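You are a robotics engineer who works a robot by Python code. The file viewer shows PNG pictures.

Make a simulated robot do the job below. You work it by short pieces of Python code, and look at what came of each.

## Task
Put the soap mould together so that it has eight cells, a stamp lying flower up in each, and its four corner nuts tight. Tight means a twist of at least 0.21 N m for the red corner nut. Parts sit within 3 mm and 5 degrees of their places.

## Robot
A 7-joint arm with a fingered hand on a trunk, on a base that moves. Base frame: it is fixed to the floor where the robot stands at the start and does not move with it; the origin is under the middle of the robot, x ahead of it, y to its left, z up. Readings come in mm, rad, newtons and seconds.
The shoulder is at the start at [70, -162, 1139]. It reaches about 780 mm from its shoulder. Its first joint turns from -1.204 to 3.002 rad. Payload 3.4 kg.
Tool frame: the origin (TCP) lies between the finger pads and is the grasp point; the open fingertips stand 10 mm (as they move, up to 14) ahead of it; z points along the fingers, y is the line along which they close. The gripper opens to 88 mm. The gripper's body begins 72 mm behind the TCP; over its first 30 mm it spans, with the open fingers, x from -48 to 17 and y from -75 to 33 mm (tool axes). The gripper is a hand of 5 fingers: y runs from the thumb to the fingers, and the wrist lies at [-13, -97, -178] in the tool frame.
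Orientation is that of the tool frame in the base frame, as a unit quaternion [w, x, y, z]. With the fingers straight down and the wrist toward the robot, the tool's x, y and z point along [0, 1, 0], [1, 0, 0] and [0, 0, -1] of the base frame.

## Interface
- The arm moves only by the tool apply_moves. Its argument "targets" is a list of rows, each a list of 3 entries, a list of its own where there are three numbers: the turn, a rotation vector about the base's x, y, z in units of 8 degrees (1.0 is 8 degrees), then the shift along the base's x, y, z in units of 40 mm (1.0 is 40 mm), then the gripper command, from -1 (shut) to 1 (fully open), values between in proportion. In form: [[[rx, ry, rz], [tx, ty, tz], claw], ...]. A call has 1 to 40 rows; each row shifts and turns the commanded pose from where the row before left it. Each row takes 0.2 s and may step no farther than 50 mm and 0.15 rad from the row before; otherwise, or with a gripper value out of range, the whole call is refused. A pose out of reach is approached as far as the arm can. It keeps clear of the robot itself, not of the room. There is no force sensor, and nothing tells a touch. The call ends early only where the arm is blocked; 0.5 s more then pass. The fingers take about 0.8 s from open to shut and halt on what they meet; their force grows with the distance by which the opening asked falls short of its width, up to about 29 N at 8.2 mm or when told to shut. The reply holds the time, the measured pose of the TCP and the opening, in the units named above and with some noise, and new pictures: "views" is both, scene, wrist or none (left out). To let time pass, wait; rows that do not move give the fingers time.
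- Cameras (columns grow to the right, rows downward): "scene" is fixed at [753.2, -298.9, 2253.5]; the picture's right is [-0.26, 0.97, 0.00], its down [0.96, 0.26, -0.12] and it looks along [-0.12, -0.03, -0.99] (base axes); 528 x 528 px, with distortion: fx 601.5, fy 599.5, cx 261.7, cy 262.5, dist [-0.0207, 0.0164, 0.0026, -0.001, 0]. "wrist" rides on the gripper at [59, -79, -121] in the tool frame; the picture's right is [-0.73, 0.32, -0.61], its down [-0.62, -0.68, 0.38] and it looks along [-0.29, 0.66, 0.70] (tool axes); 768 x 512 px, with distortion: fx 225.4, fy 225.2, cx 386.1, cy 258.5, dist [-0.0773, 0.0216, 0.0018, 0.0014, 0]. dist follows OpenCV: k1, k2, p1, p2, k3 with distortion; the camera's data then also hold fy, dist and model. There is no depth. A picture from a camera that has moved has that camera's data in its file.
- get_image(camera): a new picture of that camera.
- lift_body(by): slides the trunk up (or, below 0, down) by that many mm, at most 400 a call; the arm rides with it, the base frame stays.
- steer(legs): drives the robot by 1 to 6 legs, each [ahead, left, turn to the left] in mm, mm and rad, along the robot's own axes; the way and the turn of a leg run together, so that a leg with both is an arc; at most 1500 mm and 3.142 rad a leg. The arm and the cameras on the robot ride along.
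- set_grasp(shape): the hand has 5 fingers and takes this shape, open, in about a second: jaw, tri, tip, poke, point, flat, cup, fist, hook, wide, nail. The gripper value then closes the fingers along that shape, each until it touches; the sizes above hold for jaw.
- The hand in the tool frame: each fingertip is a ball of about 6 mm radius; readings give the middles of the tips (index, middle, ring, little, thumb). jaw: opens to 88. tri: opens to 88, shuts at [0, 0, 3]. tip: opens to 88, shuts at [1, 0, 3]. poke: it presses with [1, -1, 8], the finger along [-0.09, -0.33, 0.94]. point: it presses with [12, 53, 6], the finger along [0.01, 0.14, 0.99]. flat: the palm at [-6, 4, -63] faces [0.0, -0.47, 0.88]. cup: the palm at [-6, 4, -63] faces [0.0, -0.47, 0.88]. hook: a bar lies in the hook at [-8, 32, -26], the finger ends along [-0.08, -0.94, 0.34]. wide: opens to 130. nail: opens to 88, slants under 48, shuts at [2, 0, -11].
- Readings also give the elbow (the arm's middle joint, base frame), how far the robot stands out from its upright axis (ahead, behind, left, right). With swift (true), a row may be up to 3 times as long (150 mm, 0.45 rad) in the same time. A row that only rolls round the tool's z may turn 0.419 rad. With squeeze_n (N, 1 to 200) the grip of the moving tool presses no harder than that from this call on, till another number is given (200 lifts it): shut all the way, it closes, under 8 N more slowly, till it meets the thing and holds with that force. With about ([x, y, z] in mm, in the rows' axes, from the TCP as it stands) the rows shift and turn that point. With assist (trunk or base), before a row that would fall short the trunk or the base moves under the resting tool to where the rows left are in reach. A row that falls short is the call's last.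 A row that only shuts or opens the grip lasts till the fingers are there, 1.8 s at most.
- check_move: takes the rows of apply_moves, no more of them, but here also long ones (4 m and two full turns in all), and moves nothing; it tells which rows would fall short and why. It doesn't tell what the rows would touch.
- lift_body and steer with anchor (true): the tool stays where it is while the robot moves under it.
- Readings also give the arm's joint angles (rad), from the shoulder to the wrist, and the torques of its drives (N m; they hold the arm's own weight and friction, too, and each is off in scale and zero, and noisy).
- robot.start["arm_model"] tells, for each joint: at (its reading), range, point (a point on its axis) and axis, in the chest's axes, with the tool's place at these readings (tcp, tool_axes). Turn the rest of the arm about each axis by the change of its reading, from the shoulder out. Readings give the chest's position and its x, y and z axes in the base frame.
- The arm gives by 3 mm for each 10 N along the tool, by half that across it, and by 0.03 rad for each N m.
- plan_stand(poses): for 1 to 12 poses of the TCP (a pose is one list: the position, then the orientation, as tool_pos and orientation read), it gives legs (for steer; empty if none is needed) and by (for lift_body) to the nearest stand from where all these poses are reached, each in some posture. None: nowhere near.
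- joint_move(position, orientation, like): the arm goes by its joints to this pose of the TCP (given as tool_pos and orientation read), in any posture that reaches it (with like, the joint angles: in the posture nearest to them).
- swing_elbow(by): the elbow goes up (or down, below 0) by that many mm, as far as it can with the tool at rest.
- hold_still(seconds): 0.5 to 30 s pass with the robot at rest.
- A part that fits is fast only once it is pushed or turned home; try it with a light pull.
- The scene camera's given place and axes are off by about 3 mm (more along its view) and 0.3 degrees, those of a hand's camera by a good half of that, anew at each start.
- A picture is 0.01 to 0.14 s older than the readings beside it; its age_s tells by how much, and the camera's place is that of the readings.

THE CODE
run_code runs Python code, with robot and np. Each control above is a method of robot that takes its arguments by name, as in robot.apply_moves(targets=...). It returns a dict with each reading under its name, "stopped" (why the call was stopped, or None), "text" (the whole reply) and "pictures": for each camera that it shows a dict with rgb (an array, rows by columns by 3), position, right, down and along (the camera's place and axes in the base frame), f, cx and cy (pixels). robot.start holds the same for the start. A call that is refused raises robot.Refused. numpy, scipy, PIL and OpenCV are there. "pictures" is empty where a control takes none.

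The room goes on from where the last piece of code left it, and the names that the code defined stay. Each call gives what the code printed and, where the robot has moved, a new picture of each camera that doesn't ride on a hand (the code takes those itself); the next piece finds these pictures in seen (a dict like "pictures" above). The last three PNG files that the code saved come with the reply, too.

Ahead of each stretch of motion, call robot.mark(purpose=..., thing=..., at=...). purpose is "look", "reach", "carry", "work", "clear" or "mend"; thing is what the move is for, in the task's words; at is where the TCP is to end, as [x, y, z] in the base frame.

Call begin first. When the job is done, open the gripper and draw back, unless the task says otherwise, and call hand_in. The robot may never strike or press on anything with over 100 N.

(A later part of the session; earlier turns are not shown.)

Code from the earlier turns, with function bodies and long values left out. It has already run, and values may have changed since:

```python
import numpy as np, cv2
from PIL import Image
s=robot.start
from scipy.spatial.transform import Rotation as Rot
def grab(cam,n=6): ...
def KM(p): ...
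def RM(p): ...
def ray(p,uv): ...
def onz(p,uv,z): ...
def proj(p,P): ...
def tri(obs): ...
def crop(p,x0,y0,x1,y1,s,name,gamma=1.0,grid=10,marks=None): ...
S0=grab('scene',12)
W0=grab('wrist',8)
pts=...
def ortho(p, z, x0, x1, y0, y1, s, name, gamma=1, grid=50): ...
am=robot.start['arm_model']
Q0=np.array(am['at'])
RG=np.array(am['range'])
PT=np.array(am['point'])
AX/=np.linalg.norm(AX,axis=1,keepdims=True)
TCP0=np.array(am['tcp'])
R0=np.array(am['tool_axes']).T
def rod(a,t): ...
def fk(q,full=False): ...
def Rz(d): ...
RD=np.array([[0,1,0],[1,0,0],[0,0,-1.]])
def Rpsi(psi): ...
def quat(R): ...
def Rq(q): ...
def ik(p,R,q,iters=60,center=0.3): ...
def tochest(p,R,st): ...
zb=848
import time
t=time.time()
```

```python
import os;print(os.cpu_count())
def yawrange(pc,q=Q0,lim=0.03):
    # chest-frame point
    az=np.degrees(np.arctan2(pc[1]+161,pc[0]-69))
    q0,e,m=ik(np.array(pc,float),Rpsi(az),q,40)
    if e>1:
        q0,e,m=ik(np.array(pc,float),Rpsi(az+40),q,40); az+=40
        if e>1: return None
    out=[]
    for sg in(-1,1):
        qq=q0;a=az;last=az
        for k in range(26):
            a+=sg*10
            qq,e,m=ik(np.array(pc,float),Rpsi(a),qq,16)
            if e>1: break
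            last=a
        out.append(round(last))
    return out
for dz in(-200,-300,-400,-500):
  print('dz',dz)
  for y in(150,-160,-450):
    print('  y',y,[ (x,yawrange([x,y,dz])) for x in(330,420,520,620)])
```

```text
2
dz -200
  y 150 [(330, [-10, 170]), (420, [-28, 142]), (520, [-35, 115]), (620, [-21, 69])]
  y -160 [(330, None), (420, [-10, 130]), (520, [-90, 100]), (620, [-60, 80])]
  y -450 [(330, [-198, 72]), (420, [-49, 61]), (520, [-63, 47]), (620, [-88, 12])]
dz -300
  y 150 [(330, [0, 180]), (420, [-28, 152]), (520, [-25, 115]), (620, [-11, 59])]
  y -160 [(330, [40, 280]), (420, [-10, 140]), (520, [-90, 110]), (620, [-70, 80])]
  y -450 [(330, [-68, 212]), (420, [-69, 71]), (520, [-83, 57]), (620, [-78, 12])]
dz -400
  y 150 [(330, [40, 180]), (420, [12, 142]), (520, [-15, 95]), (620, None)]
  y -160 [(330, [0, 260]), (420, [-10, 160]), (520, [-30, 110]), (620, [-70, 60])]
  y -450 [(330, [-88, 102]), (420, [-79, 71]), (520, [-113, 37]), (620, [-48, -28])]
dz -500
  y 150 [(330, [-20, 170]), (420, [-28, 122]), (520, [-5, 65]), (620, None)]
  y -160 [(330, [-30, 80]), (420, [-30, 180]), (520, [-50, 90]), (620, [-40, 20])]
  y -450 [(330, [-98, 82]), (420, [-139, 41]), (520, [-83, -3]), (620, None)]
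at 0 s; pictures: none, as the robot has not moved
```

```python
SH=PT[1].copy(); WR=PT[5].copy()
W_tool=R0.T@(WR-TCP0)
q4s=np.linspace(RG[3,0],RG[3,1],400)
W4=np.array([PT[3]+rod(AX[3],a-Q0[3])@(WR-PT[3]) for a in q4s]); d4=np.linalg.norm(W4-SH,axis=1)
print(W_tool,d4[[0,20,50,100,200,399]],d4.argmax())
i4=d4.argmax()
def rodv(a,t):
    K=np.array([[0,-a[2],a[1]],[a[2],0,-a[0]],[-a[1],a[0],0]]);t=np.asarray(t)[...,None,None]
    return np.eye(3)+np.sin(t)*K+(1-np.cos(t))*(K@K)
def ang(a,u,v):
    up=u-(u@a)[...,None]*a; vp=v-(v@a)[...,None]*a
    return np.arctan2(np.cross(up,vp)@a,(up*vp).sum(-1))
def dec3(a1,a2,a3,R):
    # R=R1 R2 R3, returns (2,N,3)
    v=R@a3; c=v@a1
    A=a1@a3-(a1@a2)*(a2@a3);B=a1@np.cross(a2,a3);C=c-(a1@a2)*(a2@a3)
    ph=np.arctan2(B,A);d=np.arccos(np.clip(C/np.hypot(A,B),-1,1));out=[]
    for t2 in(ph+d,ph-d):
        R2=rodv(a2,t2);t1=ang(a1,R2@a3,v);R12=rodv(a1,t1)@R2
        R3=np.swapaxes(R12,-1,-2)@R
        t3=ang(a3,np.broadcast_to(a2,v.shape),R3@a2);out.append(np.stack([t1,t2,t3],-1))
    return np.array(out)
def wrapto(q,i0):
    m=RG[i0:i0+q.shape[-1]].mean(1);return (q-m+np.pi)%(2*np.pi)-np.pi+m
SW=np.radians(np.arange(0,360,3.))
def ikall(p,R):
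    W=p+R@W_tool;d=np.linalg.norm(W-SH)
    if d>d4.max() or d<d4[-1]: return np.zeros((0,7)),np.zeros((0,3))
    q4=np.interp(-d,-d4[i4:],q4s[i4:]);R4=rod(AX[3],q4-Q0[3]);w=PT[3]+R4@(WR-PT[3])-SH
    u=(W-SH)/d;w/=np.linalg.norm(w);k=np.cross(w,u);Ra=rod(k/np.linalg.norm(k),np.arctan2(np.linalg.norm(k),w@u))
    Rs=rodv(u,SW)@Ra
    el=Rs@(PT[3]-SH)+SH
    s=wrapto(dec3(AX[0],AX[1],AX[2],Rs)+Q0[:3],0)
    Rw=np.swapaxes(Rs@R4,-1,-2)@(R@R0.T)
    w_=wrapto(dec3(AX[4],AX[5],AX[6],Rw)+Q0[4:],4)
    qs=[np.c_[s[i],np.full(len(SW),q4),w_[j]] for i in(0,1) for j in(0,1)]
    qs=np.concatenate(qs);el=np.tile(el,(4,1))
    ok=((qs>=RG[:,0])&(qs<=RG[:,1])).all(1)
    return qs[ok],el[ok]
def marg(qs): return np.minimum(qs-RG[:,0],RG[:,1]-qs).min(-1)
def best(p,R,st=None):
    if st is not None: p,R=tochest(p,R,st)
    qs,el=ikall(np.array(p,float),R)
    if len(qs)==0: return -1,None
    m=marg(qs);i=m.argmax();return m[i],qs[i]
m,q=best([420,-160,-300],Rpsi(20));print(m,q,fk(q))
ps=np.arange(-180,181,15)
print(' '*20,' '.join('%4d'%a for a in ps))
for dz in(-150,-300,-450,-550):
  for y in(150,-160,-450):
    for x in (350,450,550,650):
      ms=[best([x,y,dz],Rpsi(a))[0] for a in ps]
      print('%5d %5d %5d   '%(dz,y,x),' '.join('   .' if m<0 else '%4.0f'%(m*100) for m in ms))
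```

```text
[ -12.6047   -96.8746  -177.82065] [570.88829681 572.72197822 571.35943902 558.17712665 492.47978831
 234.82847689] 27
0.23790402504349206 [ 1.6044916   1.07829607 -2.13441806  2.27536597 -2.6069239   0.85806336
 -1.84580217] (array([ 420.03052279, -160.10578837, -299.98756004]), array([[-3.42020353e-01,  9.39692898e-01,  2.47751967e-07],
       [ 9.39692891e-01,  3.42020376e-01,  3.30495870e-08],
       [ 1.06320245e-07,  1.64114391e-07, -1.00000002e+00]]))
                     -180 -165 -150 -135 -120 -105  -90  -75  -60  -45  -30  -15    0   15   30   45   60   75   90  105  120  135  150  165  180
 -150   150   350       .    .    .    .    .    .    .    .    .    .    3   10   19   28   36   36   39   45   54   62   56   47   33   16    .
 -150   150   450       .    .    .    .    .    .    .    .    .    .    7   16   26   36   46   54   60   62   59   53   41   20    .    .    .
 -150   150   550       .    .    .    .    .    .    .    .    .    .    5   16   27   37   45   50   51   48   39   19    .    .    .    .    .
 -150   150   650       .    .    .    .    .    .    .    .    .    .    .    .    5   16   20   13    .    .    .    .    .    .    .    .    .
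 -150  -160   350       0    .    .    .    3    4    8    9    1    .    .    .    .    .    .    0   10   20   30   39   34   23   13    4    0
 -150  -160   450       .    .    .    .    .    .    2    6    9   13   16   20   20   24   30   39   50   51   41   30   17    5    .    .    .
 -150  -160   550       .    .    .    .    .    .    .    4   11   18   25   33   43   52   59   61   56   45   28    8    .    .    .    .    .
 -150  -160   650       .    .    .    .    .    .    .    2   12   24   31   42   52   60   61   55   38    .    .    .    .    .    .    .    .
 -150  -450   350       6   23   37   33   31   30   32   33   29   29   33   40   50   61   59   51   35   17    1    .    .    .    .    .    6
 -150  -450   450       .    .    7   30   33   30   30   30   38   50   58   66   70   70   61   46   23    .    .    .    .    .    .    .    .
 -150  -450   550       .    .    .    .    8   38   36   35   35   39   43   48   53   49   38   17    .    .    .    .    .    .    .    .    .
 -150  -450   650       .    .    .    .    .    .    .    .   52   53   57   55   33    .    .    .    .    .    .    .    .    .    .    .    .
 -300   150   350      11    0    .    .    .    .    .    .    .    .    .    0    7   15   27   40   48   54   63   61   55   47   37   23   11
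 -300   150   450       .    .    .    .    .    .    .    .    .    .    3   12   21   31   42   52   59   61   58   52   42   28    8    .    .
 -300   150   550       .    .    .    .    .    .    .    .    .    .    5   16   27   37   45   48   48   44   35    .    .    .    .    .    .
 -300   150   650       .    .    .    .    .    .    .    .    .    .    .    .    .    .    .    .    .    .    .    .    .    .    .    .    .
 -300  -160   350      16   13   11    9    9    7    5    4    .    .    .    .    .    .    4   12   21   30   40   49   45   36   28   21   16
 -300  -160   450       1    .    .    1    3    4    6    8    8    9   12   21   30   33   40   49   59   71   60   47   33   22   12    5    1
 -300  -160   550       .    .    .    .    .    .    6   11   16   21   28   37   51   64   77   77   73   61   44   24    0    .    .    .    .
 -300  -160   650       .    .    .    .    .    .    .   12   23   32   42   52   66   76   78   72   50    .    .    .    .    .    .    .    .
 -300  -450   350      23   36   37   33   31   30   35   41   39   39   43   49   59   70   82   76   57   35   17    6    .    .    4   12   23
 -300  -450   450       .    2   23   38   33   31   30   30   34   41   57   75   86   87   71   54   35   14    .    .    .    .    .    .    .
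 -300  -450   550       .    .    .    .   16   44   38   36   38   50   64   77   83   77   59   24    .    .    .    .    .    .    .    .    .
 -300  -450   650       .    .    .    .    .    .    .    .    .   47   51   35    .    .    .    .    .    .    .    .    .    .    .    .    .
 -450   150   350       .    .    .    .    .    .    .    .    .    .    .    2   11   19   30   45   58   61   60   55   48   39   27   14    .
 -450   150   450       .    .    .    .    .    .    .    .    .    .    4   13   22   34   46   51   52   50   45   36   19    .    .    .    .
 -450   150   550       .    .    .    .    .    .    .    .    .    .    .    .   14   24   29   30   24    .    .    .    .    .    .    .    .
 -450   150   650       .    .    .    .    .    .    .    .    .    .    .    .    .    .    .    .    .    .    .    .    .    .    .    .    .
 -450  -160   350      25   21   17   14   12    9    6    2    6   14   22   27   28   41   45   52   59   68   77   72   59   49   38   31   25
 -450  -160   450       5    8    6    7    9   11   10   12   12   14   20   30   48   69   77   85   96   84   70   56   40   27   16    8    5
 -450  -160   550       .    .    .    .    .   13   14   21   24   30   39   52   69   84   96   95   85   65   30    .    .    .    .    .    .
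 -450  -160   650       .    .    .    .    .    .    .    .    .    .   55   66   66   56    .    .    .    .    .    .    .    .    .    .    .
 -450  -450   350      19   34   42   36   32   31   30   31   43   60   79   86   95  106  102   78   56   36   19    4    .    .    .    6   19
 -450  -450   450       .    .    .   36   42   37   35   40   52   67   85  106  119   98   85   56    .    .    .    .    .    .    .    .    .
 -450  -450   550       .    .    .    .    .    .    .   53   64   78   86   79   61    .    .    .    .    .    .    .    .    .    .    .    .
 -450  -450   650       .    .    .    .    .    .    .    .    .    .    .    .    .    .    .    .    .    .    .    .    .    .    .    .    .
 -550   150   350       .    .    .    .    .    .    .    .    .    .    4   15   25   36   44   49   51   50   46   40   29    .    .    .    .
 -550   150   450       .    .    .    .    .    .    .    .    .    .    .    .   15   25   31   34   33   25    .    .    .    .    .    .    .
 -550   150   550       .    .    .    .    .    .    .    .    .    .    .    .    .    .    .    .    .    .    .    .    .    .    .    .    .
 -550   150   650       .    .    .    .    .    .    .    .    .    .    .    .    .    .    .    .    .    .    .    .    .    .    .    .    .
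 -550  -160   350      27   23   22   20   17   15   13   13   22   33   44   56   65   76   85   92   99  103   88   73   61   49   40   32   27
 -550  -160   450       .    .    .    .   11   17   18   20   24   34   44   54   66   88  107  111  102   87   66   42    .    .    .    .    .
 -550  -160   550       .    .    .    .    .    .    .    .   44   50   59   74   85   84   71   45    .    .    .    .    .    .    .    .    .
 -550  -160   650       .    .    .    .    .    .    .    .    .    .    .    .    .    .    .    .    .    .    .    .    .    .    .    .    .
 -550  -450   350       .    .   37   47   41   40   43   48   58   74   96  120  109   94   75   44    .    .    .    .    .    .    .    .    .
 -550  -450   450       .    .    .    .    .    .   54   61   72   88   90   81   64    .    .    .    .    .    .    .    .    .    .    .    .
 -550  -450   550       .    .    .    .    .    .    .    .    .    .    .    .    .    .    .    .    .    .    .    .    .    .    .    .    .
 -550  -450   650       .    .    .    .    .    .    .    .    .    .    .    .    .    .    .    .    .    .    .    .    .    .    .    .    .
at 0 s; pictures: none, as the robot has not moved
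```

```python
for uv in[(241,331),(300,380),(385,438),(410,447),(440,456),(468,466),(494,474),(527,492)]:
    P=onz(W0,uv,0);print(uv,P.round(0),'behind edge',round(P[0]-(393+(P[1]+830)*0.116)))
crop(W0,200,240,560,512,4,'a.png',0.6,20)
def standx(y,cl=290): return 393+(y+830)*0.116-cl/np.cos(0.1155)
P1={'A':([588,-194,870],-7),'B':([835,-235,870],-10),'L1':([659,-81,870],-7),'L2':([679,-251,870],-7),
 'far':([650,-620,885],-10),'farH':([650,-620,960],-10),'near':([516,-596,885],170),'nearH':([516,-596,960],170)}
optA={'sl':([606,-482,885],80),'sr':([561,-734,885],80),'srH':([561,-734,960],80)}
optB={'sl':([606,-482,885],-100),'slH':([606,-482,960],-100),'sr':([561,-734,885],-100)}
res=[]
for nm,opt in(('80',optA),('-100',optB)):
  for y in range(-520,-100,50):
    for th in(-20,0,20,40,60):
      for z in(1140,1220,1300,1380):
        st=(standx(y),y,th,z)
        ms={}
        for k,(p,a) in {**opt,**P1}.items():
            ms[k]=best(p,Rpsi(a),st)[0]
            if ms[k]<0: break
        res.append((min(ms.values()),nm,st,ms))
res.sort(key=lambda r:-r[0])
for r in res[:14]: print(round(r[0],2),r[1],np.round(r[2]),{k:round(v,2) for k,v in r[3].items()})
```

```text
(241, 331) [531. 130.   0.] behind edge 26
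(300, 380) [ 477. -245.    0.] behind edge 16
(385, 438) [ 423. -858.    0.] behind edge 33
(410, 447) [  439. -1060.     0.] behind edge 72
(440, 456) [  468. -1334.     0.] behind edge 133
(468, 466) [  490. -1635.     0.] behind edge 191
(494, 474) [  523. -1959.     0.] behind edge 261
(527, 492) [  524. -2439.     0.] behind edge 317
0.32 -100 [ 178. -170.   40. 1380.] {'sl': np.float64(0.48), 'slH': np.float64(0.5), 'sr': np.float64(0.71), 'A': np.float64(0.39), 'B': np.float64(0.8), 'L1': np.float64(0.32), 'L2': np.float64(0.45), 'far': np.float64(0.82), 'farH': np.float64(0.73), 'near': np.float64(0.35), 'nearH': np.float64(0.41)}
0.31 -100 [ 172. -220.   60. 1380.] {'sl': np.float64(0.72), 'slH': np.float64(0.65), 'sr': np.float64(0.65), 'A': np.float64(0.35), 'B': np.float64(0.84), 'L1': np.float64(0.31), 'L2': np.float64(0.44), 'far': np.float64(0.61), 'farH': np.float64(0.46), 'near': np.float64(0.37), 'nearH': np.float64(0.45)}
0.29 -100 [ 166. -270.   40. 1380.] {'sl': np.float64(0.33), 'slH': np.float64(0.34), 'sr': np.float64(0.81), 'A': np.float64(0.29), 'B': np.float64(0.73), 'L1': np.float64(0.29), 'L2': np.float64(0.38), 'far': np.float64(0.64), 'farH': np.float64(0.48), 'near': np.float64(0.53), 'nearH': np.float64(0.54)}
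0.29 -100 [ 172. -220.   40. 1380.] {'sl': np.float64(0.41), 'slH': np.float64(0.42), 'sr': np.float64(0.98), 'A': np.float64(0.33), 'B': np.float64(0.75), 'L1': np.float64(0.29), 'L2': np.float64(0.41), 'far': np.float64(0.76), 'farH': np.float64(0.72), 'near': np.float64(0.48), 'nearH': np.float64(0.51)}
0.26 -100 [ 160. -320.   60. 1380.] {'sl': np.float64(0.44), 'slH': np.float64(0.47), 'sr': np.float64(0.71), 'A': np.float64(0.26), 'B': np.float64(0.76), 'L1': np.float64(0.3), 'L2': np.float64(0.37), 'far': np.float64(0.55), 'farH': np.float64(0.47), 'near': np.float64(0.65), 'nearH': np.float64(0.68)}
0.25 -100 [ 160. -320.   40. 1380.] {'sl': np.float64(0.27), 'slH': np.float64(0.26), 'sr': np.float64(0.69), 'A': np.float64(0.25), 'B': np.float64(0.56), 'L1': np.float64(0.34), 'L2': np.float64(0.35), 'far': np.float64(0.63), 'farH': np.float64(0.45), 'near': np.float64(0.55), 'nearH': np.float64(0.55)}
0.23 -100 [ 178. -170.   20. 1380.] {'sl': np.float64(0.31), 'slH': np.float64(0.29), 'sr': np.float64(0.75), 'A': np.float64(0.37), 'B': np.float64(0.67), 'L1': np.float64(0.3), 'L2': np.float64(0.43), 'far': np.float64(0.95), 'farH': np.float64(0.63), 'near': np.float64(0.27), 'nearH': np.float64(0.23)}
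0.23 -100 [ 154. -370.   60. 1380.] {'sl': np.float64(0.4), 'slH': np.float64(0.41), 'sr': np.float64(0.69), 'A': np.float64(0.23), 'B': np.float64(0.73), 'L1': np.float64(0.36), 'L2': np.float64(0.35), 'far': np.float64(0.53), 'farH': np.float64(0.42), 'near': np.float64(0.73), 'nearH': np.float64(0.76)}
0.23 -100 [ 149. -420.   60. 1380.] {'sl': np.float64(0.35), 'slH': np.float64(0.36), 'sr': np.float64(0.71), 'A': np.float64(0.23), 'B': np.float64(0.31), 'L1': np.float64(0.41), 'L2': np.float64(0.36), 'far': np.float64(0.53), 'farH': np.float64(0.4), 'near': np.float64(0.76), 'nearH': np.float64(0.77)}
0.19 -100 [ 172. -220.   20. 1380.] {'sl': np.float64(0.23), 'slH': np.float64(0.19), 'sr': np.float64(0.69), 'A': np.float64(0.32), 'B': np.float64(0.43), 'L1': np.float64(0.33), 'L2': np.float64(0.4), 'far': np.float64(1.07), 'farH': np.float64(0.62), 'near': np.float64(0.31), 'nearH': np.float64(0.26)}
0.19 80 [ 154. -370.   20. 1140.] {'sl': np.float64(0.46), 'sr': np.float64(0.46), 'srH': np.float64(0.34), 'A': np.float64(0.22), 'B': np.float64(0.4), 'L1': np.float64(0.19), 'L2': np.float64(0.24), 'far': np.float64(0.31), 'farH': np.float64(0.27), 'near': np.float64(0.32), 'nearH': np.float64(0.24)}
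0.19 80 [ 154. -370.   20. 1220.] {'sl': np.float64(0.58), 'sr': np.float64(0.55), 'srH': np.float64(0.47), 'A': np.float64(0.19), 'B': np.float64(0.49), 'L1': np.float64(0.19), 'L2': np.float64(0.26), 'far': np.float64(0.43), 'farH': np.float64(0.32), 'near': np.float64(0.26), 'nearH': np.float64(0.33)}
0.18 80 [ 160. -320.   20. 1140.] {'sl': np.float64(0.5), 'sr': np.float64(0.3), 'srH': np.float64(0.18), 'A': np.float64(0.19), 'B': np.float64(0.4), 'L1': np.float64(0.25), 'L2': np.float64(0.22), 'far': np.float64(0.38), 'farH': np.float64(0.35), 'near': np.float64(0.32), 'nearH': np.float64(0.28)}
0.17 -100 [ 183. -120.   20. 1300.] {'sl': np.float64(0.38), 'slH': np.float64(0.39), 'sr': np.float64(0.72), 'A': np.float64(0.19), 'B': np.float64(0.67), 'L1': np.float64(0.19), 'L2': np.float64(0.37), 'far': np.float64(0.65), 'farH': np.float64(0.78), 'near': np.float64(0.17), 'nearH': np.float64(0.27)}
at 0 s; pictures: a.png
```

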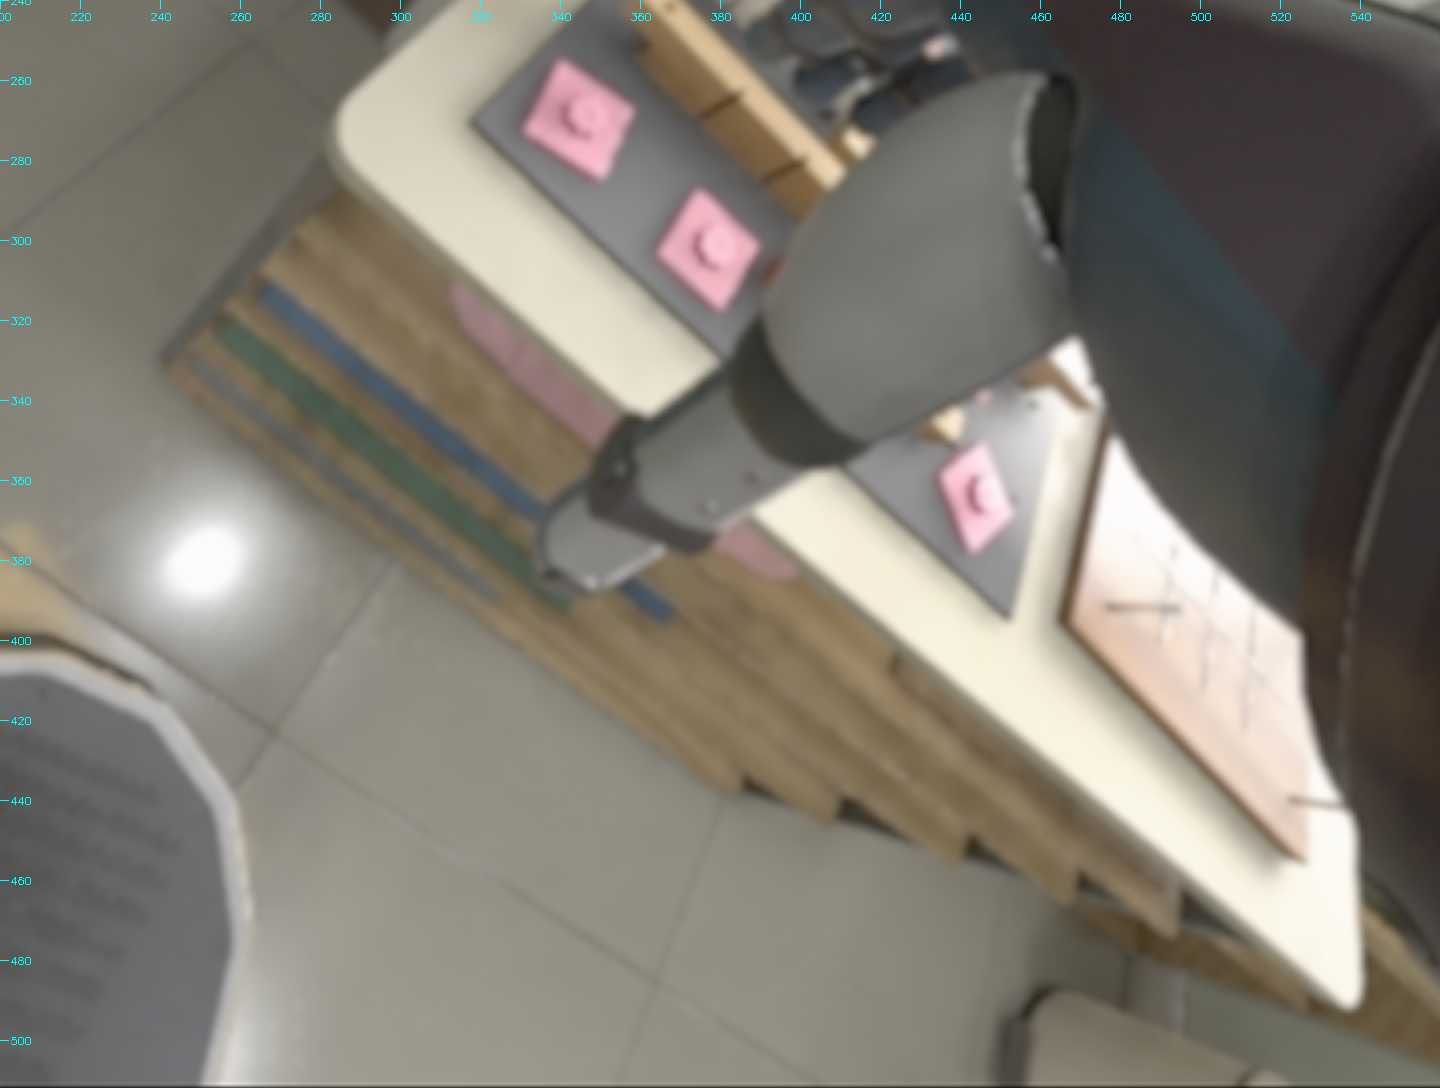

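```python
def pathdp(way,st,q0=None,step=6,verbose=False):
    # way: list of (p,psi)
    poses=[]
    for (p0,a0),(p1,a1) in zip(way[:-1],way[1:]):
        p0=np.array(p0,float);p1=np.array(p1,float)
        n=int(max(1,np.ceil(max(np.linalg.norm(p1-p0)/25,abs(a1-a0)/step))))
        poses+=[(p0+(p1-p0)*i/n,a0+(a1-a0)*i/n) for i in range(n)]
    poses.append(way[-1])
    prev=None;hist=[]
    for k,(p,a) in enumerate(poses):
        qs,el=ikall(*tochest(p,Rpsi(a),st))
        if len(qs)==0: return -1,(k,np.round(p),a)
        m=marg(qs)
        if prev is None:
            val=m.copy()
            if q0 is not None: val[np.abs(qs-q0).max(1)>0.6]=-1;val[val>=0]=1
            bp=None
        else:
            D=np.abs(qs[:,None]-prev[0][None]).max(-1)
            V=np.where(D<0.35,prev[1][None]-0.002*D,-1);bp=V.argmax(1);val=np.minimum(V.max(1),m)
        if val.max()<-0.5: return -1,(k,np.round(p),a)
        prev=(qs,val);hist.append((qs,bp,el))
    i=val.argmax();out=[]
    for qs,bp,el in hist[::-1]:
        out.append(np.r_[qs[i],el[i]])
        if bp is not None:i=bp[i]
    return val.max(),np.array(out[::-1])
H=970
for st in[(175,-200,40,1380),(172,-220,40,1330),(166,-270,40,1380),(166,-270,25,1330),(154,-370,20,1220),(160,-320,20,1260)]:
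    print(st)
    for nm,way in {'A-100':[([588,-194,870],-7),([588,-194,H],-7),([561,-734,H],-100),([561,-734,885],-100)],
      'B-100':[([835,-235,870],-10),([835,-235,H],-10),([606,-482,H],-100),([606,-482,885],-100)],
      'A80':[([588,-194,870],-7),([588,-194,H],-7),([606,-482,H],80),([606,-482,885],80)],
      'B80':[([835,-235,870],-10),([835,-235,H],-10),([561,-734,H],80),([561,-734,885],80)],
      'L2+170':[([679,-251,870],-7),([679,-251,H],-7),([516,-596,H],170),([516,-596,885],170)],
      'L2-190':[([679,-251,870],-7),([679,-251,H],-7),([516,-596,H],-190),([516,-596,885],-190)],
      'L2 173':[([679,-251,870],173),([679,-251,H],173),([516,-596,H],-10),([516,-596,885],-10)]}.items():
        v,o=pathdp(way,st)
        print('  ',nm,round(v,2),o if v<0 else (o[0].round(1).tolist(),o[-1].round(1).tolist()))
```

```text
(175, -200, 40, 1380)
   A-100 0.08 ([-0.4, -0.0, 0.1, 1.9, -0.4, -1.1, 0.8, -12.6, -159.4, -299.0], [-0.2, 0.5, 1.5, 1.0, -0.4, -1.1, 1.1, 23.5, -330.0, -255.8])
   B-100 0.32 ([1.1, 0.1, 2.1, 1.0, -0.6, -0.4, -1.0, 329.9, -200.9, -163.4], [1.0, 0.1, 2.2, 1.6, -1.3, -0.6, 0.6, 309.3, -211.7, -189.8])
   A80 0.1 ([-0.4, -0.0, 0.1, 1.9, -0.4, -1.1, 0.8, -12.6, -159.4, -299.0], [-0.7, 0.7, 0.6, 1.1, 1.8, -1.2, -1.9, -48.6, -380.4, -184.4])
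   B80 -1 (23, array([ 609., -647.,  970.]), 64.34782608695652)
   L2+170 -1 (27, array([ 554., -516.,  970.]), 128.7)
   L2-190 0.05 ([1.1, -0.2, 2.4, 1.7, 0.0, -0.8, -1.8, 336.4, -118.8, -152.1], [0.6, 0.8, 2.5, 1.0, -1.8, -1.4, 2.1, 178.3, -385.7, -183.6])
   L2 173 0.18 ([1.1, 0.7, -2.4, 0.7, -0.4, 1.2, 0.3, 274.0, -352.4, -132.8], [-0.5, 0.0, 1.4, 1.5, -2.2, 1.0, 2.4, -77.4, -198.3, -270.5])
(172, -220, 40, 1330)
   A-100 -1 (4, array([ 588., -194.,  970.]), -7.0)
   B-100 0.3 ([1.2, -0.0, 2.2, 1.2, -0.7, -0.4, -1.1, 355.4, -178.7, -118.6], [1.2, 0.1, 2.2, 1.8, -1.3, -0.5, 0.5, 342.0, -206.6, -140.6])
   A80 -1 (4, array([ 588., -194.,  970.]), -7.0)
   B80 -1 (24, array([ 597., -669.,  970.]), 68.26086956521739)
   L2+170 -1 (38, array([ 516, -596,  885]), 170)
   L2-190 0.14 ([1.3, -0.2, 2.4, 1.9, -0.0, -0.8, -1.8, 358.0, -108.7, -101.0], [0.9, 0.8, 2.4, 1.3, -1.9, -1.3, 2.0, 227.2, -387.9, -140.4])
   L2 173 0.05 ([1.3, 0.3, 2.5, 1.0, 1.0, 1.4, -0.2, 349.7, -254.4, -94.2], [1.8, 1.6, 2.5, 1.8, 2.3, 1.1, 0.2, 52.7, -469.4, -27.0])
(166, -270, 40, 1380)
   A-100 0.04 ([-0.2, -0.1, 0.1, 1.8, -0.6, -1.1, 0.8, 36.3, -129.4, -306.6], [0.2, 0.3, 1.9, 1.3, -0.7, -1.0, 0.7, 130.7, -284.9, -277.4])
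   B-100 0.23 ([1.1, 0.0, 2.2, 0.8, -1.2, -0.2, -0.5, 335.5, -189.0, -156.8], [1.1, -0.0, 2.3, 1.7, -1.5, -0.4, 0.9, 338.0, -180.5, -153.7])
   A80 0.07 ([-0.2, -0.1, 0.1, 1.8, -0.6, -1.1, 0.8, 36.3, -129.4, -306.6], [-0.6, 0.7, 0.5, 1.3, 1.6, -1.1, -1.6, -45.9, -363.0, -204.8])
   B80 -1 (26, array([ 573., -712.,  970.]), 76.08695652173913)
   L2+170 -1 (31, array([ 532., -562.,  970.]), 152.3)
   L2-190 0.05 ([1.2, -0.3, 2.4, 1.6, 0.1, -0.6, -1.8, 343.6, -90.2, -126.5], [0.8, 0.6, 2.4, 1.2, -1.7, -1.3, 2.1, 241.0, -346.1, -179.8])
   L2 173 0.02 ([1.0, 0.5, -2.5, 0.3, -0.2, 1.4, 0.3, 298.5, -290.2, -164.1], [-0.4, -0.1, 1.4, 1.7, -2.4, 1.0, 2.5, -37.4, -148.4, -290.8])
(166, -270, 25, 1330)
   A-100 -1 (7, array([ 584., -268.,  970.]), -19.68181818181818)
   B-100 0.0 ([1.3, -0.2, 2.3, 0.8, -2.1, -0.2, 0.1, 357.5, -120.9, -107.7], [1.4, -0.2, 2.4, 1.7, -2.0, -0.3, 1.2, 365.2, -109.7, -78.0])
   A80 -0.01 [[ 1.35790172e+00  3.12507068e-01 -2.45182637e+00  1.84104651e+00
   5.46433487e-01 -1.32329570e+00  2.66245521e+00  3.57540266e+02
  -2.38624222e+02 -8.43635728e+01]
 [ 1.45590006e+00  2.93098774e-01 -2.49654655e+00  1.92439764e+00
   6.00370558e-01 -1.32149165e+00  2.70688035e+00  3.65503431e+02
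  -2.33733861e+02 -5.66843592e+01]
 [ 1.52714678e+00  3.06052246e-01 -2.49148480e+00  2.00094970e+00
   6.39157495e-01 -1.34042496e+00  2.70515669e+00  3.67875707e+02
  -2.37495454e+02 -3.53313865e+01]
 [ 1.59676434e+00  3.21603277e-01 -2.47987954e+00  2.07086133e+00
   6.81017988e-01 -1.35711079e+00  2.69640002e+00  3.68478112e+02
  -2.41881481e+02 -1.43084845e+01]
 [ 1.69217899e+00  3.06594252e-01 -2.50157714e+00  2.13410049e+00
   7.37958700e-01 -1.33947569e+00  2.71763043e+00  3.69578461e+02
  -2.37837685e+02  1.40024103e+01]
 [ 1.67964780e+00  4.16559938e-01 -2.51619107e+00  2.19800085e+00
   5.98125400e-01 -1.34178963e+00  2.62423216e+00  3.59414759e+02
  -2.70565367e+02  8.88469189e+00]
 [ 1.53082690e+00  6.68612079e-01 -2.33573713e+00  2.24912535e+00
   4.37090051e-01 -1.41109549e+00  2.32489907e+00  3.23532525e+02
  -3.36212835e+02 -2.94549644e+01]
 [ 1.28808449e+00  9.01134481e-01 -2.04672816e+00  2.28655653e+00
   3.08738170e-01 -1.40884197e+00  1.98143276e+00  2.68964590e+02
  -3.87345865e+02 -7.10977241e+01]
 [ 1.03261768e+00  1.05621039e+00 -1.75584225e+00  2.30957644e+00
   2.45608014e-01 -1.32573610e+00  1.70501157e+00  2.18206350e+02
  -4.16002520e+02 -9.44613109e+01]
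 [ 7.20728267e-01  1.16043777e+00 -1.40615864e+00  2.31784393e+00
   2.40532220e-01 -1.20890396e+00  1.45239189e+00  1.71268746e+02
  -4.32936721e+02 -1.08413000e+02]
 [ 5.04056539e-01  1.23942517e+00 -1.17405987e+00  2.31151932e+00
   2.73561293e-01 -1.06384598e+00  1.27454721e+00  1.39606670e+02
  -4.44434172e+02 -1.03987811e+02]
 [ 1.86519310e-01  1.28363254e+00 -8.28343857e-01  2.29127967e+00
   3.53372978e-01 -9.25628520e-01  1.05818047e+00  1.08317015e+02
  -4.51189358e+02 -1.01740703e+02]
 [-8.24430837e-02  1.31909733e+00 -5.43910380e-01  2.25823230e+00
   4.65277223e-01 -7.86465041e-01  8.51084936e-01  8.62164239e+01
  -4.56370557e+02 -9.24697012e+01]
 [-3.60821343e-01  1.32324109e+00 -2.41323216e-01  2.21375408e+00
   6.38892244e-01 -6.73604945e-01  5.82041874e-01  6.62651947e+01
  -4.58684449e+02 -8.63300403e+01]
 [-5.74467278e-01  1.30424085e+00  4.53300869e-03  2.15932545e+00
   8.79109794e-01 -6.03622805e-01  2.46355448e-01  4.92091053e+01
  -4.58891802e+02 -8.32627189e+01]
 [-7.29825165e-01  1.31597522e+00  1.66211090e-01  2.09637722e+00
   1.14533991e+00 -5.45985328e-01 -8.95383500e-02  4.15027679e+01
  -4.60972123e+02 -7.29495818e+01]
 [-9.73663976e-01  1.40064971e+00  3.49589252e-01  2.02620680e+00
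   1.45706101e+00 -4.44718262e-01 -4.27118185e-01  4.91737756e+01
  -4.66929649e+02 -4.57125010e+01]
 [-7.49652144e-01  1.18022384e+00  3.44790329e-01  1.94992671e+00
   1.57997304e+00 -7.61479591e-01 -7.69243746e-01  1.50152014e+01
  -4.50181081e+02 -9.74386387e+01]
 [-6.71352706e-01  1.08995755e+00  3.91990578e-01  1.86844554e+00
   1.64655888e+00 -9.55568911e-01 -9.85233377e-01  7.21535376e+00
  -4.39802872e+02 -1.20310943e+02]
 [-6.12171724e-01  1.04726569e+00  4.23529878e-01  1.78247164e+00
   1.69266518e+00 -1.10984873e+00 -1.16158244e+00  7.81975499e+00
  -4.34285131e+02 -1.32638912e+02]
 [-5.54618272e-01  1.01170432e+00  3.54276688e-01  1.73212099e+00
   1.66433137e+00 -1.10245092e+00 -1.20340975e+00  1.03295461e+01
  -4.28023892e+02 -1.45863318e+02]
 [-4.99147053e-01  9.71744451e-01  2.95421891e-01  1.67610290e+00
   1.63602029e+00 -1.09966904e+00 -1.24864477e+00  1.33281598e+01
  -4.20714316e+02 -1.59590229e+02]
 [-4.45815376e-01  9.27503928e-01  2.47785063e-01  1.61417216e+00
   1.60718341e+00 -1.10145137e+00 -1.29782959e+00  1.69359399e+01
  -4.12286448e+02 -1.73680731e+02]
 [-4.04739648e-01  9.12315715e-01  1.79949879e-01  1.54594216e+00
   1.61231414e+00 -1.06834497e+00 -1.35262306e+00  2.24234495e+01
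  -4.08377955e+02 -1.80716500e+02]]
   B80 -1 (30, array([ 561., -734.,  906.]), 80.0)
   L2+170 -1 (32, array([ 527., -573.,  970.]), 158.2)
   L2-190 -1 (15, array([ 621., -373.,  970.]), -71.93548387096774)
   L2 173 -1 (0, array([ 679., -251.,  870.]), 173.0)
(154, -370, 20, 1220)
   A-100 -1 (14, array([ 576., -439.,  970.]), -49.27272727272727)
   B-100 -1 (16, array([ 652., -433.,  970.]), -82.0)
   A80 0.17 ([1.7, -0.0, -2.4, 1.8, 1.0, -1.2, 2.5, 377.7, -131.1, 18.3], [-0.0, 1.0, -0.1, 1.9, 1.4, -1.2, -0.7, 96.2, -421.1, -166.5])
   B80 0.32 ([1.4, 0.1, -2.0, 0.6, 1.1, -0.9, 1.4, 370.2, -161.8, -75.5], [1.3, 1.8, -2.0, 1.5, 2.5, -1.0, -1.9, 33.8, -468.9, -3.5])
   L2+170 -1 (31, array([ 532., -562.,  970.]), 152.3)
   L2-190 -1 (22, array([ 584., -451.,  970.]), -113.25806451612904)
   L2 173 -1 (0, array([ 679., -251.,  870.]), 173.0)
(160, -320, 20, 1260)
   A-100 -1 (12, array([ 578., -390.,  970.]), -40.81818181818182)
   B-100 -1 (16, array([ 652., -433.,  970.]), -82.0)
   A80 0.12 ([1.6, 0.1, -2.4, 1.8, 0.8, -1.3, 2.6, 378.7, -172.6, -20.2], [-0.2, 1.0, 0.1, 1.8, 1.5, -1.2, -1.0, 64.9, -414.1, -178.9])
   B80 0.05 ([1.3, 0.2, -2.0, 0.8, 1.0, -0.9, 1.5, 362.8, -209.7, -87.8], [1.6, 1.6, -2.5, 1.1, 2.8, -1.1, -2.2, 67.8, -470.2, -21.9])
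   L2+170 -1 (31, array([ 532., -562.,  970.]), 152.3)
   L2-190 -1 (20, array([ 595., -429.,  970.]), -101.45161290322581)
   L2 173 -1 (0, array([ 679., -251.,  870.]), 173.0)
at 0 s; pictures: none, as the robot has not moved
```

```python
def rowsfor(p0,R0_,way,g=1):
    rows=[]
    for p,R in way:
        p=np.array(p,float)
        rv=Rot.from_matrix(R@R0_.T).as_rotvec()
        rows.append([list(np.degrees(rv)/8),list((p-p0)/40),g]);p0=p;R0_=R
    return rows
def expand(way,a0=None):
    out=[]
    for i,(p,a) in enumerate(way):
        if i>0 and abs(a-way[i-1][1])>100:
            out.append(((np.array(p)+np.array(way[i-1][0]))/2,(a+way[i-1][1])/2))
        out.append((np.array(p,float),a))
    return out
def virt(way,st):
    w=[]
    for p,a in expand(way):
        pc,Rc=tochest(p,Rpsi(a),st);w.append((pc+np.array([0,0,1138.5]),Rc))
    return robot.check_move(targets=rowsfor(np.array(s['tool_pos']),Rq(s['orientation']),w))
wA=[([588,-194,H],-7),([588,-194,870],-7),([588,-194,H],-7),([606,-482,H],80),([606,-482,885],80),([606,-482,H],80)]
wB=[([835,-235,H],-10),([835,-235,870],-10),([835,-235,H],-10),([561,-734,H],80),([561,-734,885],80),([561,-734,H],80)]
wL1=[([659,-81,H],-7),([659,-81,870],-7),([659,-81,H],-7),([650,-620,H],-10),([650,-620,885],-10),([650,-620,H],-10)]
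wL2=[([679,-251,H],-7),([679,-251,870],-7),([679,-251,H],-7),([516,-596,H],170),([516,-596,885],170)]
for st in[(154,-370,20,1220),(158,-335,25,1180),(150,-380,0,1139),(155,-350,10,1200)]:
    print(st)
    for w in(wA+wB,wL1+wL2):
        r=virt(w,st);print('   ',r['text'])
print(r.keys())
```

```text
(154, -370, 20, 1220)
    every row is in reach
fingertips at the last pose, as now bent (base frame): [[278.0, -435.0, 887.0], [290.0, -441.0, 886.0], [303.0, -448.0, 889.0], [313.0, -457.0, 905.0], [233.0, -523.0, 888.0]]
    would fall short: row 11, 12 (row 11: joint 3, 6 at its end (1 is at the shoulder); short by 41.0 mm and 0.332 rad; another posture of the arm reaches the last pose; with assist the robot looks for a place from which the rows are in reach)
fingertips at the last pose, as now bent (base frame): [[218.0, -315.0, 802.0], [224.0, -302.0, 801.0], [231.0, -290.0, 804.0], [239.0, -280.0, 820.0], [306.0, -360.0, 803.0]]
(158, -335, 25, 1180)
    every row is in reach
fingertips at the last pose, as now bent (base frame): [[220.0, -488.0, 927.0], [232.0, -495.0, 926.0], [244.0, -503.0, 929.0], [253.0, -512.0, 945.0], [168.0, -572.0, 928.0]]
    every row is in reach
fingertips at the last pose, as now bent (base frame): [[171.0, -363.0, 842.0], [178.0, -351.0, 841.0], [186.0, -339.0, 844.0], [195.0, -330.0, 860.0], [255.0, -415.0, 843.0]]
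(150, -380, 0, 1139)
    would fall short: row 7, 8, 9 (row 7: joint 2 at its end (1 is at the shoulder); short by 26.0 mm and 0.122 rad; another posture of the arm reaches the last pose; with assist the robot looks for a place from which the rows are in reach)
fingertips at the last pose, as now bent (base frame): [[414.0, -304.0, 968.0], [428.0, -305.0, 967.0], [442.0, -308.0, 970.0], [454.0, -312.0, 986.0], [402.0, -402.0, 969.0]]
    would fall short: row 1, 2, 3, 4, 11 (row 1: the arm would meet the robot's body; short by 85.0 mm and 0.035 rad; another posture of the arm reaches the last pose; with assist the robot looks for a place from which the rows are in reach)
fingertips at the last pose, as now bent (base frame): [[317.0, -211.0, 883.0], [318.0, -197.0, 882.0], [320.0, -184.0, 885.0], [325.0, -171.0, 901.0], [415.0, -224.0, 884.0]]
(155, -350, 10, 1200)
    every row is in reach
fingertips at the last pose, as now bent (base frame): [[345.0, -400.0, 907.0], [358.0, -404.0, 906.0], [371.0, -408.0, 909.0], [383.0, -415.0, 925.0], [316.0, -495.0, 908.0]]
    would fall short: row 11 (row 11: joint 3, 6 at its end (1 is at the shoulder); short by 26.0 mm and 0.209 rad; another posture of the arm reaches the last pose; with assist the robot looks for a place from which the rows are in reach)
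fingertips at the last pose, as now bent (base frame): [[265.0, -292.0, 822.0], [269.0, -278.0, 821.0], [273.0, -265.0, 824.0], [280.0, -253.0, 840.0], [359.0, -321.0, 823.0]]
dict_keys(['stopped', 'text', 'would fall short', 'fingertips at the last pose, as now bent (base frame)', 'pictures'])
at 0 s; pictures: scene
```

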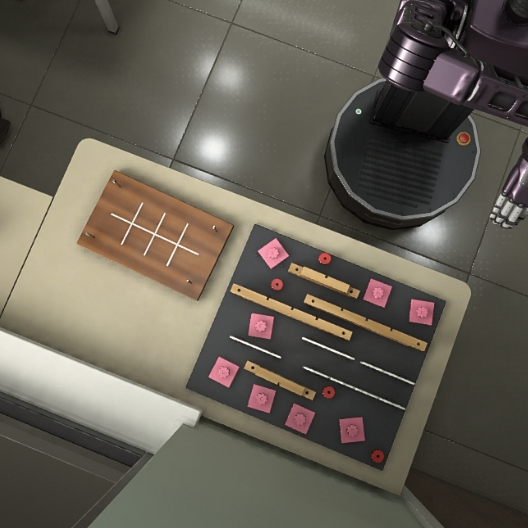

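```python
def arc(cur,tgt):
    d=Rz(-cur[2])[:2,:2]@(np.array(tgt[:2],float)-np.array(cur[:2]));th=np.radians(tgt[2]-cur[2])
    if abs(th)>1e-6:
        d=np.linalg.solve(np.array([[np.sin(th),-(1-np.cos(th))],[1-np.cos(th),np.sin(th)]])/th,d)
    return [float(d[0]),float(d[1]),float(th)]
robot.mark(purpose='reach',thing='first short wall of the soap mould',at=[588,-194,875])
leg=arc((0,0,0),(158,-335,25));print(leg)
r=robot.steer(legs=[leg]);print(r['text'])
W1=grab('wrist',6)
r=robot.lift_body(by=42);print(r['text'])
W2=grab('wrist',6)
crop(W2,150,100,650,512,3,'a.png',0.8,20)
```

```text
[82.39959967129138, -364.1383717333157, 0.4363323129985824]
time: 2.5
tool_pos: [473.1, -95.9, 1149.4]
orientation: [-0.001, 0.538, 0.843, 0.0]
finger_gap: 87.5
shape: jaw
fingertips: [[5.1, 48.6, 2.1], [-9.4, 50.3, 3.3], [-23.4, 49.5, 0.1], [-36.0, 47.7, -15.9], [-0.1, -49.4, 1.5]]
joint angles: [2.41, 0.183, -1.705, 1.943, 1.716, -1.41, 1.737]
joint torques: [8.55, 3.47, 2.85, -3.66, -0.47, 0.1, 0.02]
elbow: [491.4, -389.6, 1365.0]
trunk travel left (down, up): [-625.0, 315.0]
robot x, y, heading: [154.4, -334.4, 0.433]
stands out: [451.0, 261.0, 261.0, 261.0]
chest position: [157.6, -333.6, 1139.2]
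chest axes: [[0.9076, 0.4199, -0.0002], [-0.4199, 0.9076, -0.0002], [0.0001, 0.0003, 1.0]]
time: 3.6
tool_pos: [474.2, -97.3, 1190.7]
orientation: [-0.001, 0.538, 0.843, 0.0]
finger_gap: 87.5
shape: jaw
fingertips: [[5.1, 48.6, 2.1], [-9.4, 50.3, 3.3], [-23.4, 49.5, 0.1], [-36.0, 47.7, -15.9], [-0.1, -49.4, 1.5]]
joint angles: [2.41, 0.183, -1.703, 1.946, 1.716, -1.41, 1.738]
joint torques: [8.69, 3.35, 3.42, -4.06, -0.33, -0.02, -0.01]
elbow: [490.3, -388.5, 1407.6]
trunk travel left (down, up): [-667.0, 273.0]
robot x, y, heading: [154.4, -334.5, 0.433]
stands out: [451.0, 261.0, 261.0, 261.0]
chest position: [158.5, -334.2, 1181.1]
chest axes: [[0.9076, 0.4198, -0.0006], [-0.4198, 0.9076, 0.0008], [0.0009, -0.0004, 1.0]]
at 4 s; pictures: scene, a.png
```

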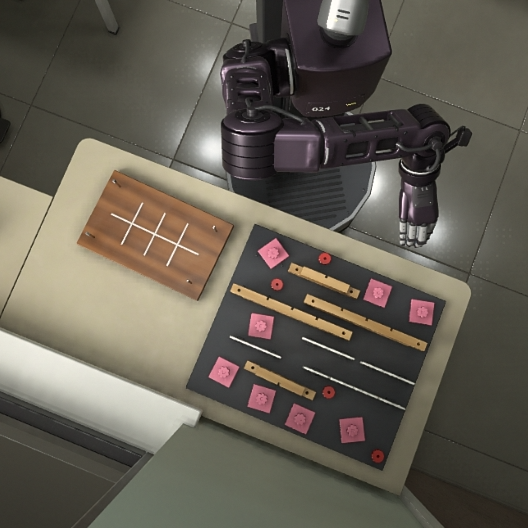

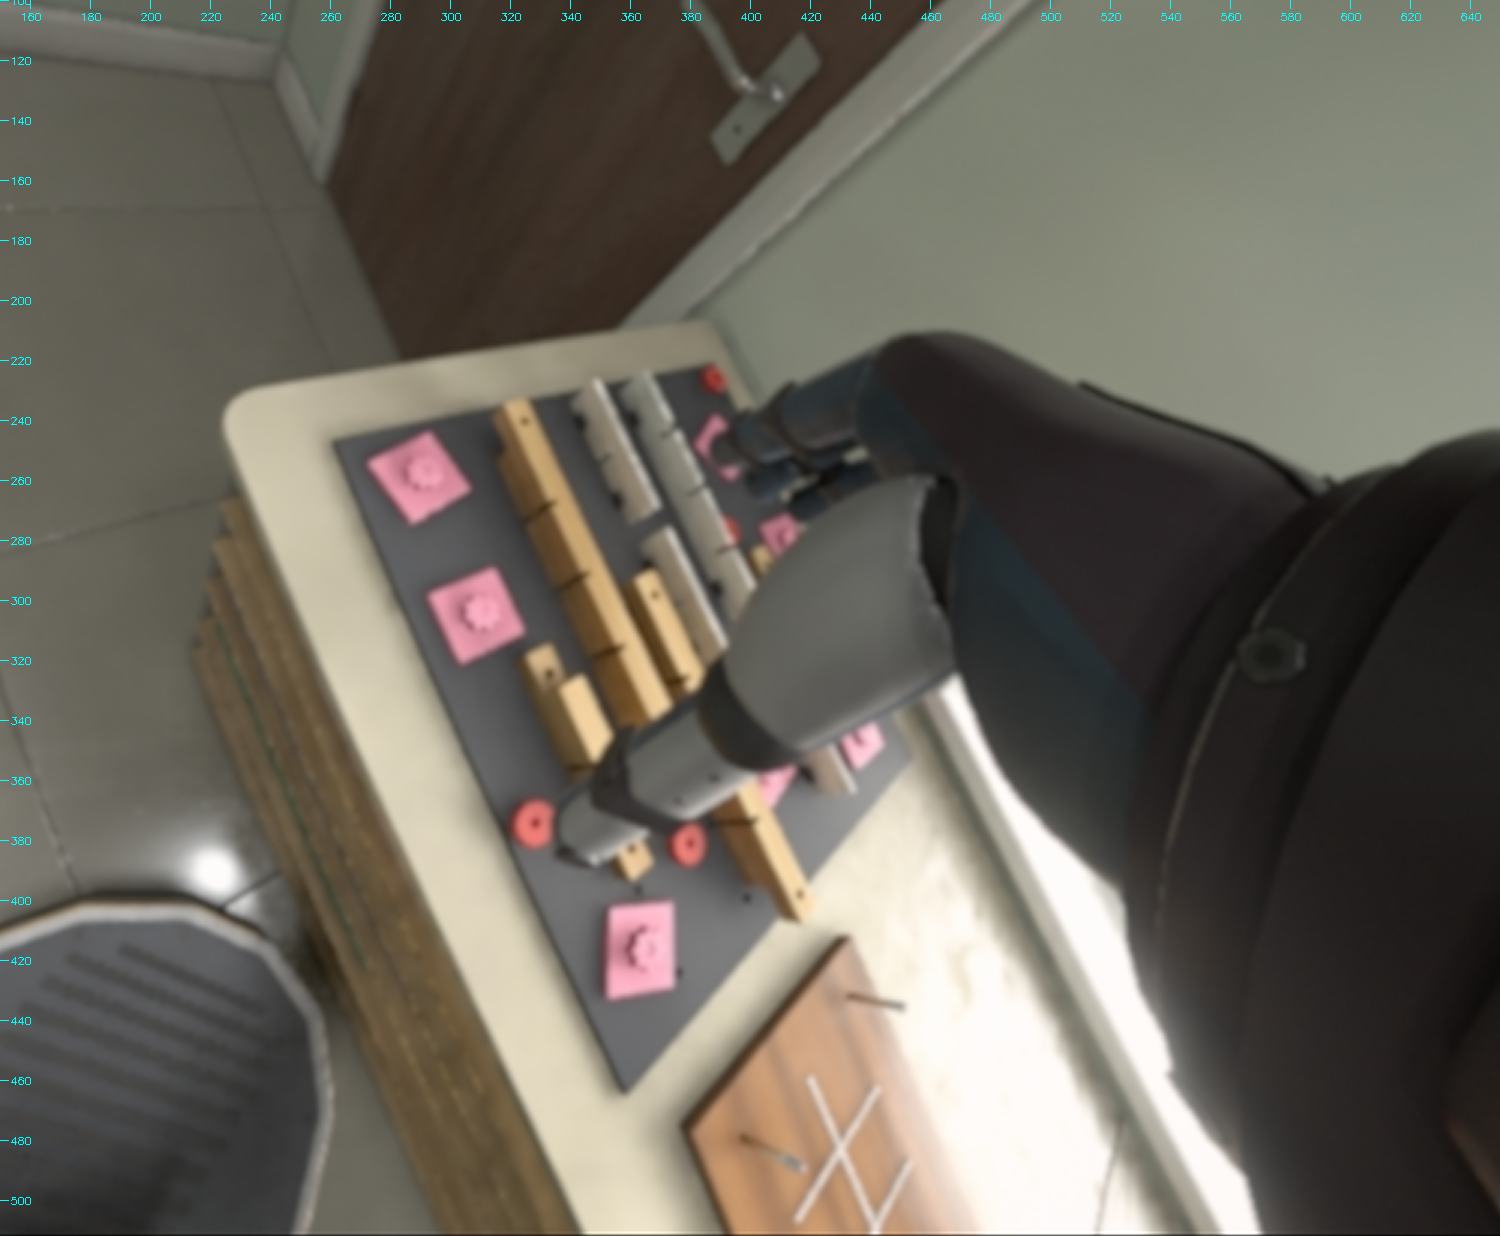

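```python
def grab(cam,n=8):
    ims=[];ps=[]
    for i in range(n):
        p=robot.get_image(camera=cam)['pictures'][cam]
        ims.append(p['rgb'].astype(np.float32)); ps.append(p)
    q=dict(ps[-1]); q['rgb']=np.mean(ims,0)
    for k in('position','right','down','along'):
        q[k]=np.mean([x[k] for x in ps],0)
    q['sd']=np.std([x['position'] for x in ps],0); q['sda']=np.std([x['along'] for x in ps],0)
    return q
t=grab('wrist',10);print(t['position'],t['sd'],t['sda'],W2['position'])
class C: pass
cur=C();cur.p=np.array([474.2,-97.0,1190.9]);cur.R=Rpsi(24.85);cur.g=1.0;cur.r=r
def gcmd(mm): return float(np.clip(mm/88*2-1,-1,1))
def psi_of(R): return np.degrees(np.arctan2(R[1,1],R[0,1]))
def mkrows(way,v=42,w=7.5,g=None):
    # way: list of (p,R or psi[,grip]); returns rows and end
    rows=[];p0=cur.p.copy();Ra=cur.R.copy();g0=cur.g
    for it in way:
        p=np.array(it[0],float);R=it[1] if np.ndim(it[1])==2 else Rpsi(it[1])
        g1=it[2] if len(it)>2 and it[2] is not None else g0
        vv=it[3] if len(it)>3 else v
        rv=np.degrees(Rot.from_matrix(R@Ra.T).as_rotvec())
        n=int(max(1,np.ceil(np.linalg.norm(p-p0)/vv-1e-6),np.ceil(np.linalg.norm(rv)/w-1e-6)))
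        for i in range(n):
            rows.append([[float(x) for x in rv/n/8],[float(x) for x in (p-p0)/n/40],float(g0+(g1-g0)*(i+1)/n)])
        p0=p;Ra=R;g0=g1
    return rows,p0,Ra,g0
def show(r):
    R=Rq(r['orientation'])
    print('t',r['time'],'pos',r['tool_pos'],'d',(np.array(r['tool_pos'])-cur.p).round(1),'psi %.1f'%psi_of(R),'dR',np.degrees(Rot.from_matrix(R@cur.R.T).as_rotvec()).round(1),'gap',r['finger_gap'],'stopped',r['stopped'])
    print('   q',r['joint angles'],'tq',r['joint torques'])
def go(way,v=42,w=7.5,check=True,quiet=False,**kw):
    rows,p,R,g=mkrows(way,v,w)
    if check:
        c=robot.check_move(targets=rows[:40])
        if 'every row is in reach' not in c['text']:
            print('NOT RUN:',c['text']);return None
    for i in range(0,len(rows),40):
        r=robot.apply_moves(targets=rows[i:i+40],views='none',**kw)
        if r['stopped'] or 'short' in r['text']:
            print(r['text']);cur.p=np.array(r['tool_pos']);cur.R=Rq(r['orientation']);cur.r=r;cur.g=g;return r
    cur.p=p;cur.R=R;cur.g=g;cur.r=r
    if not quiet: show(r)
    return r
views={'W0':W0,'W1':W1,'W2':t}
r=go([([560,-165,1020],2,gcmd(60))])
views['W3']=W3=grab('wrist',10);print(W3['sd'])
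crop(W3,150,100,650,512,3,'a.png',0.8,20)
```

```text
[ 377.7  -77.9 1313.6] [5.68434189e-14 1.42108547e-14 2.27373675e-13] [1.11022302e-16 1.73472348e-18 1.11022302e-16] [ 377.7  -77.9 1313.6]
t 5.7 pos [561.1, -165.0, 1020.7] d [1.1 0.  0.7] psi 2.1 dR [0.1 0.2 0.1] gap 60.2 stopped None
   q [2.257, 0.176, -2.22, 2.152, 1.372, -1.215, 2.314] tq [10.26, 1.22, 2.82, -2.91, -0.2, -0.26, -0.01]
[0.00000000e+00 0.00000000e+00 2.27373675e-13]
at 6 s; pictures: scene, a.png
```

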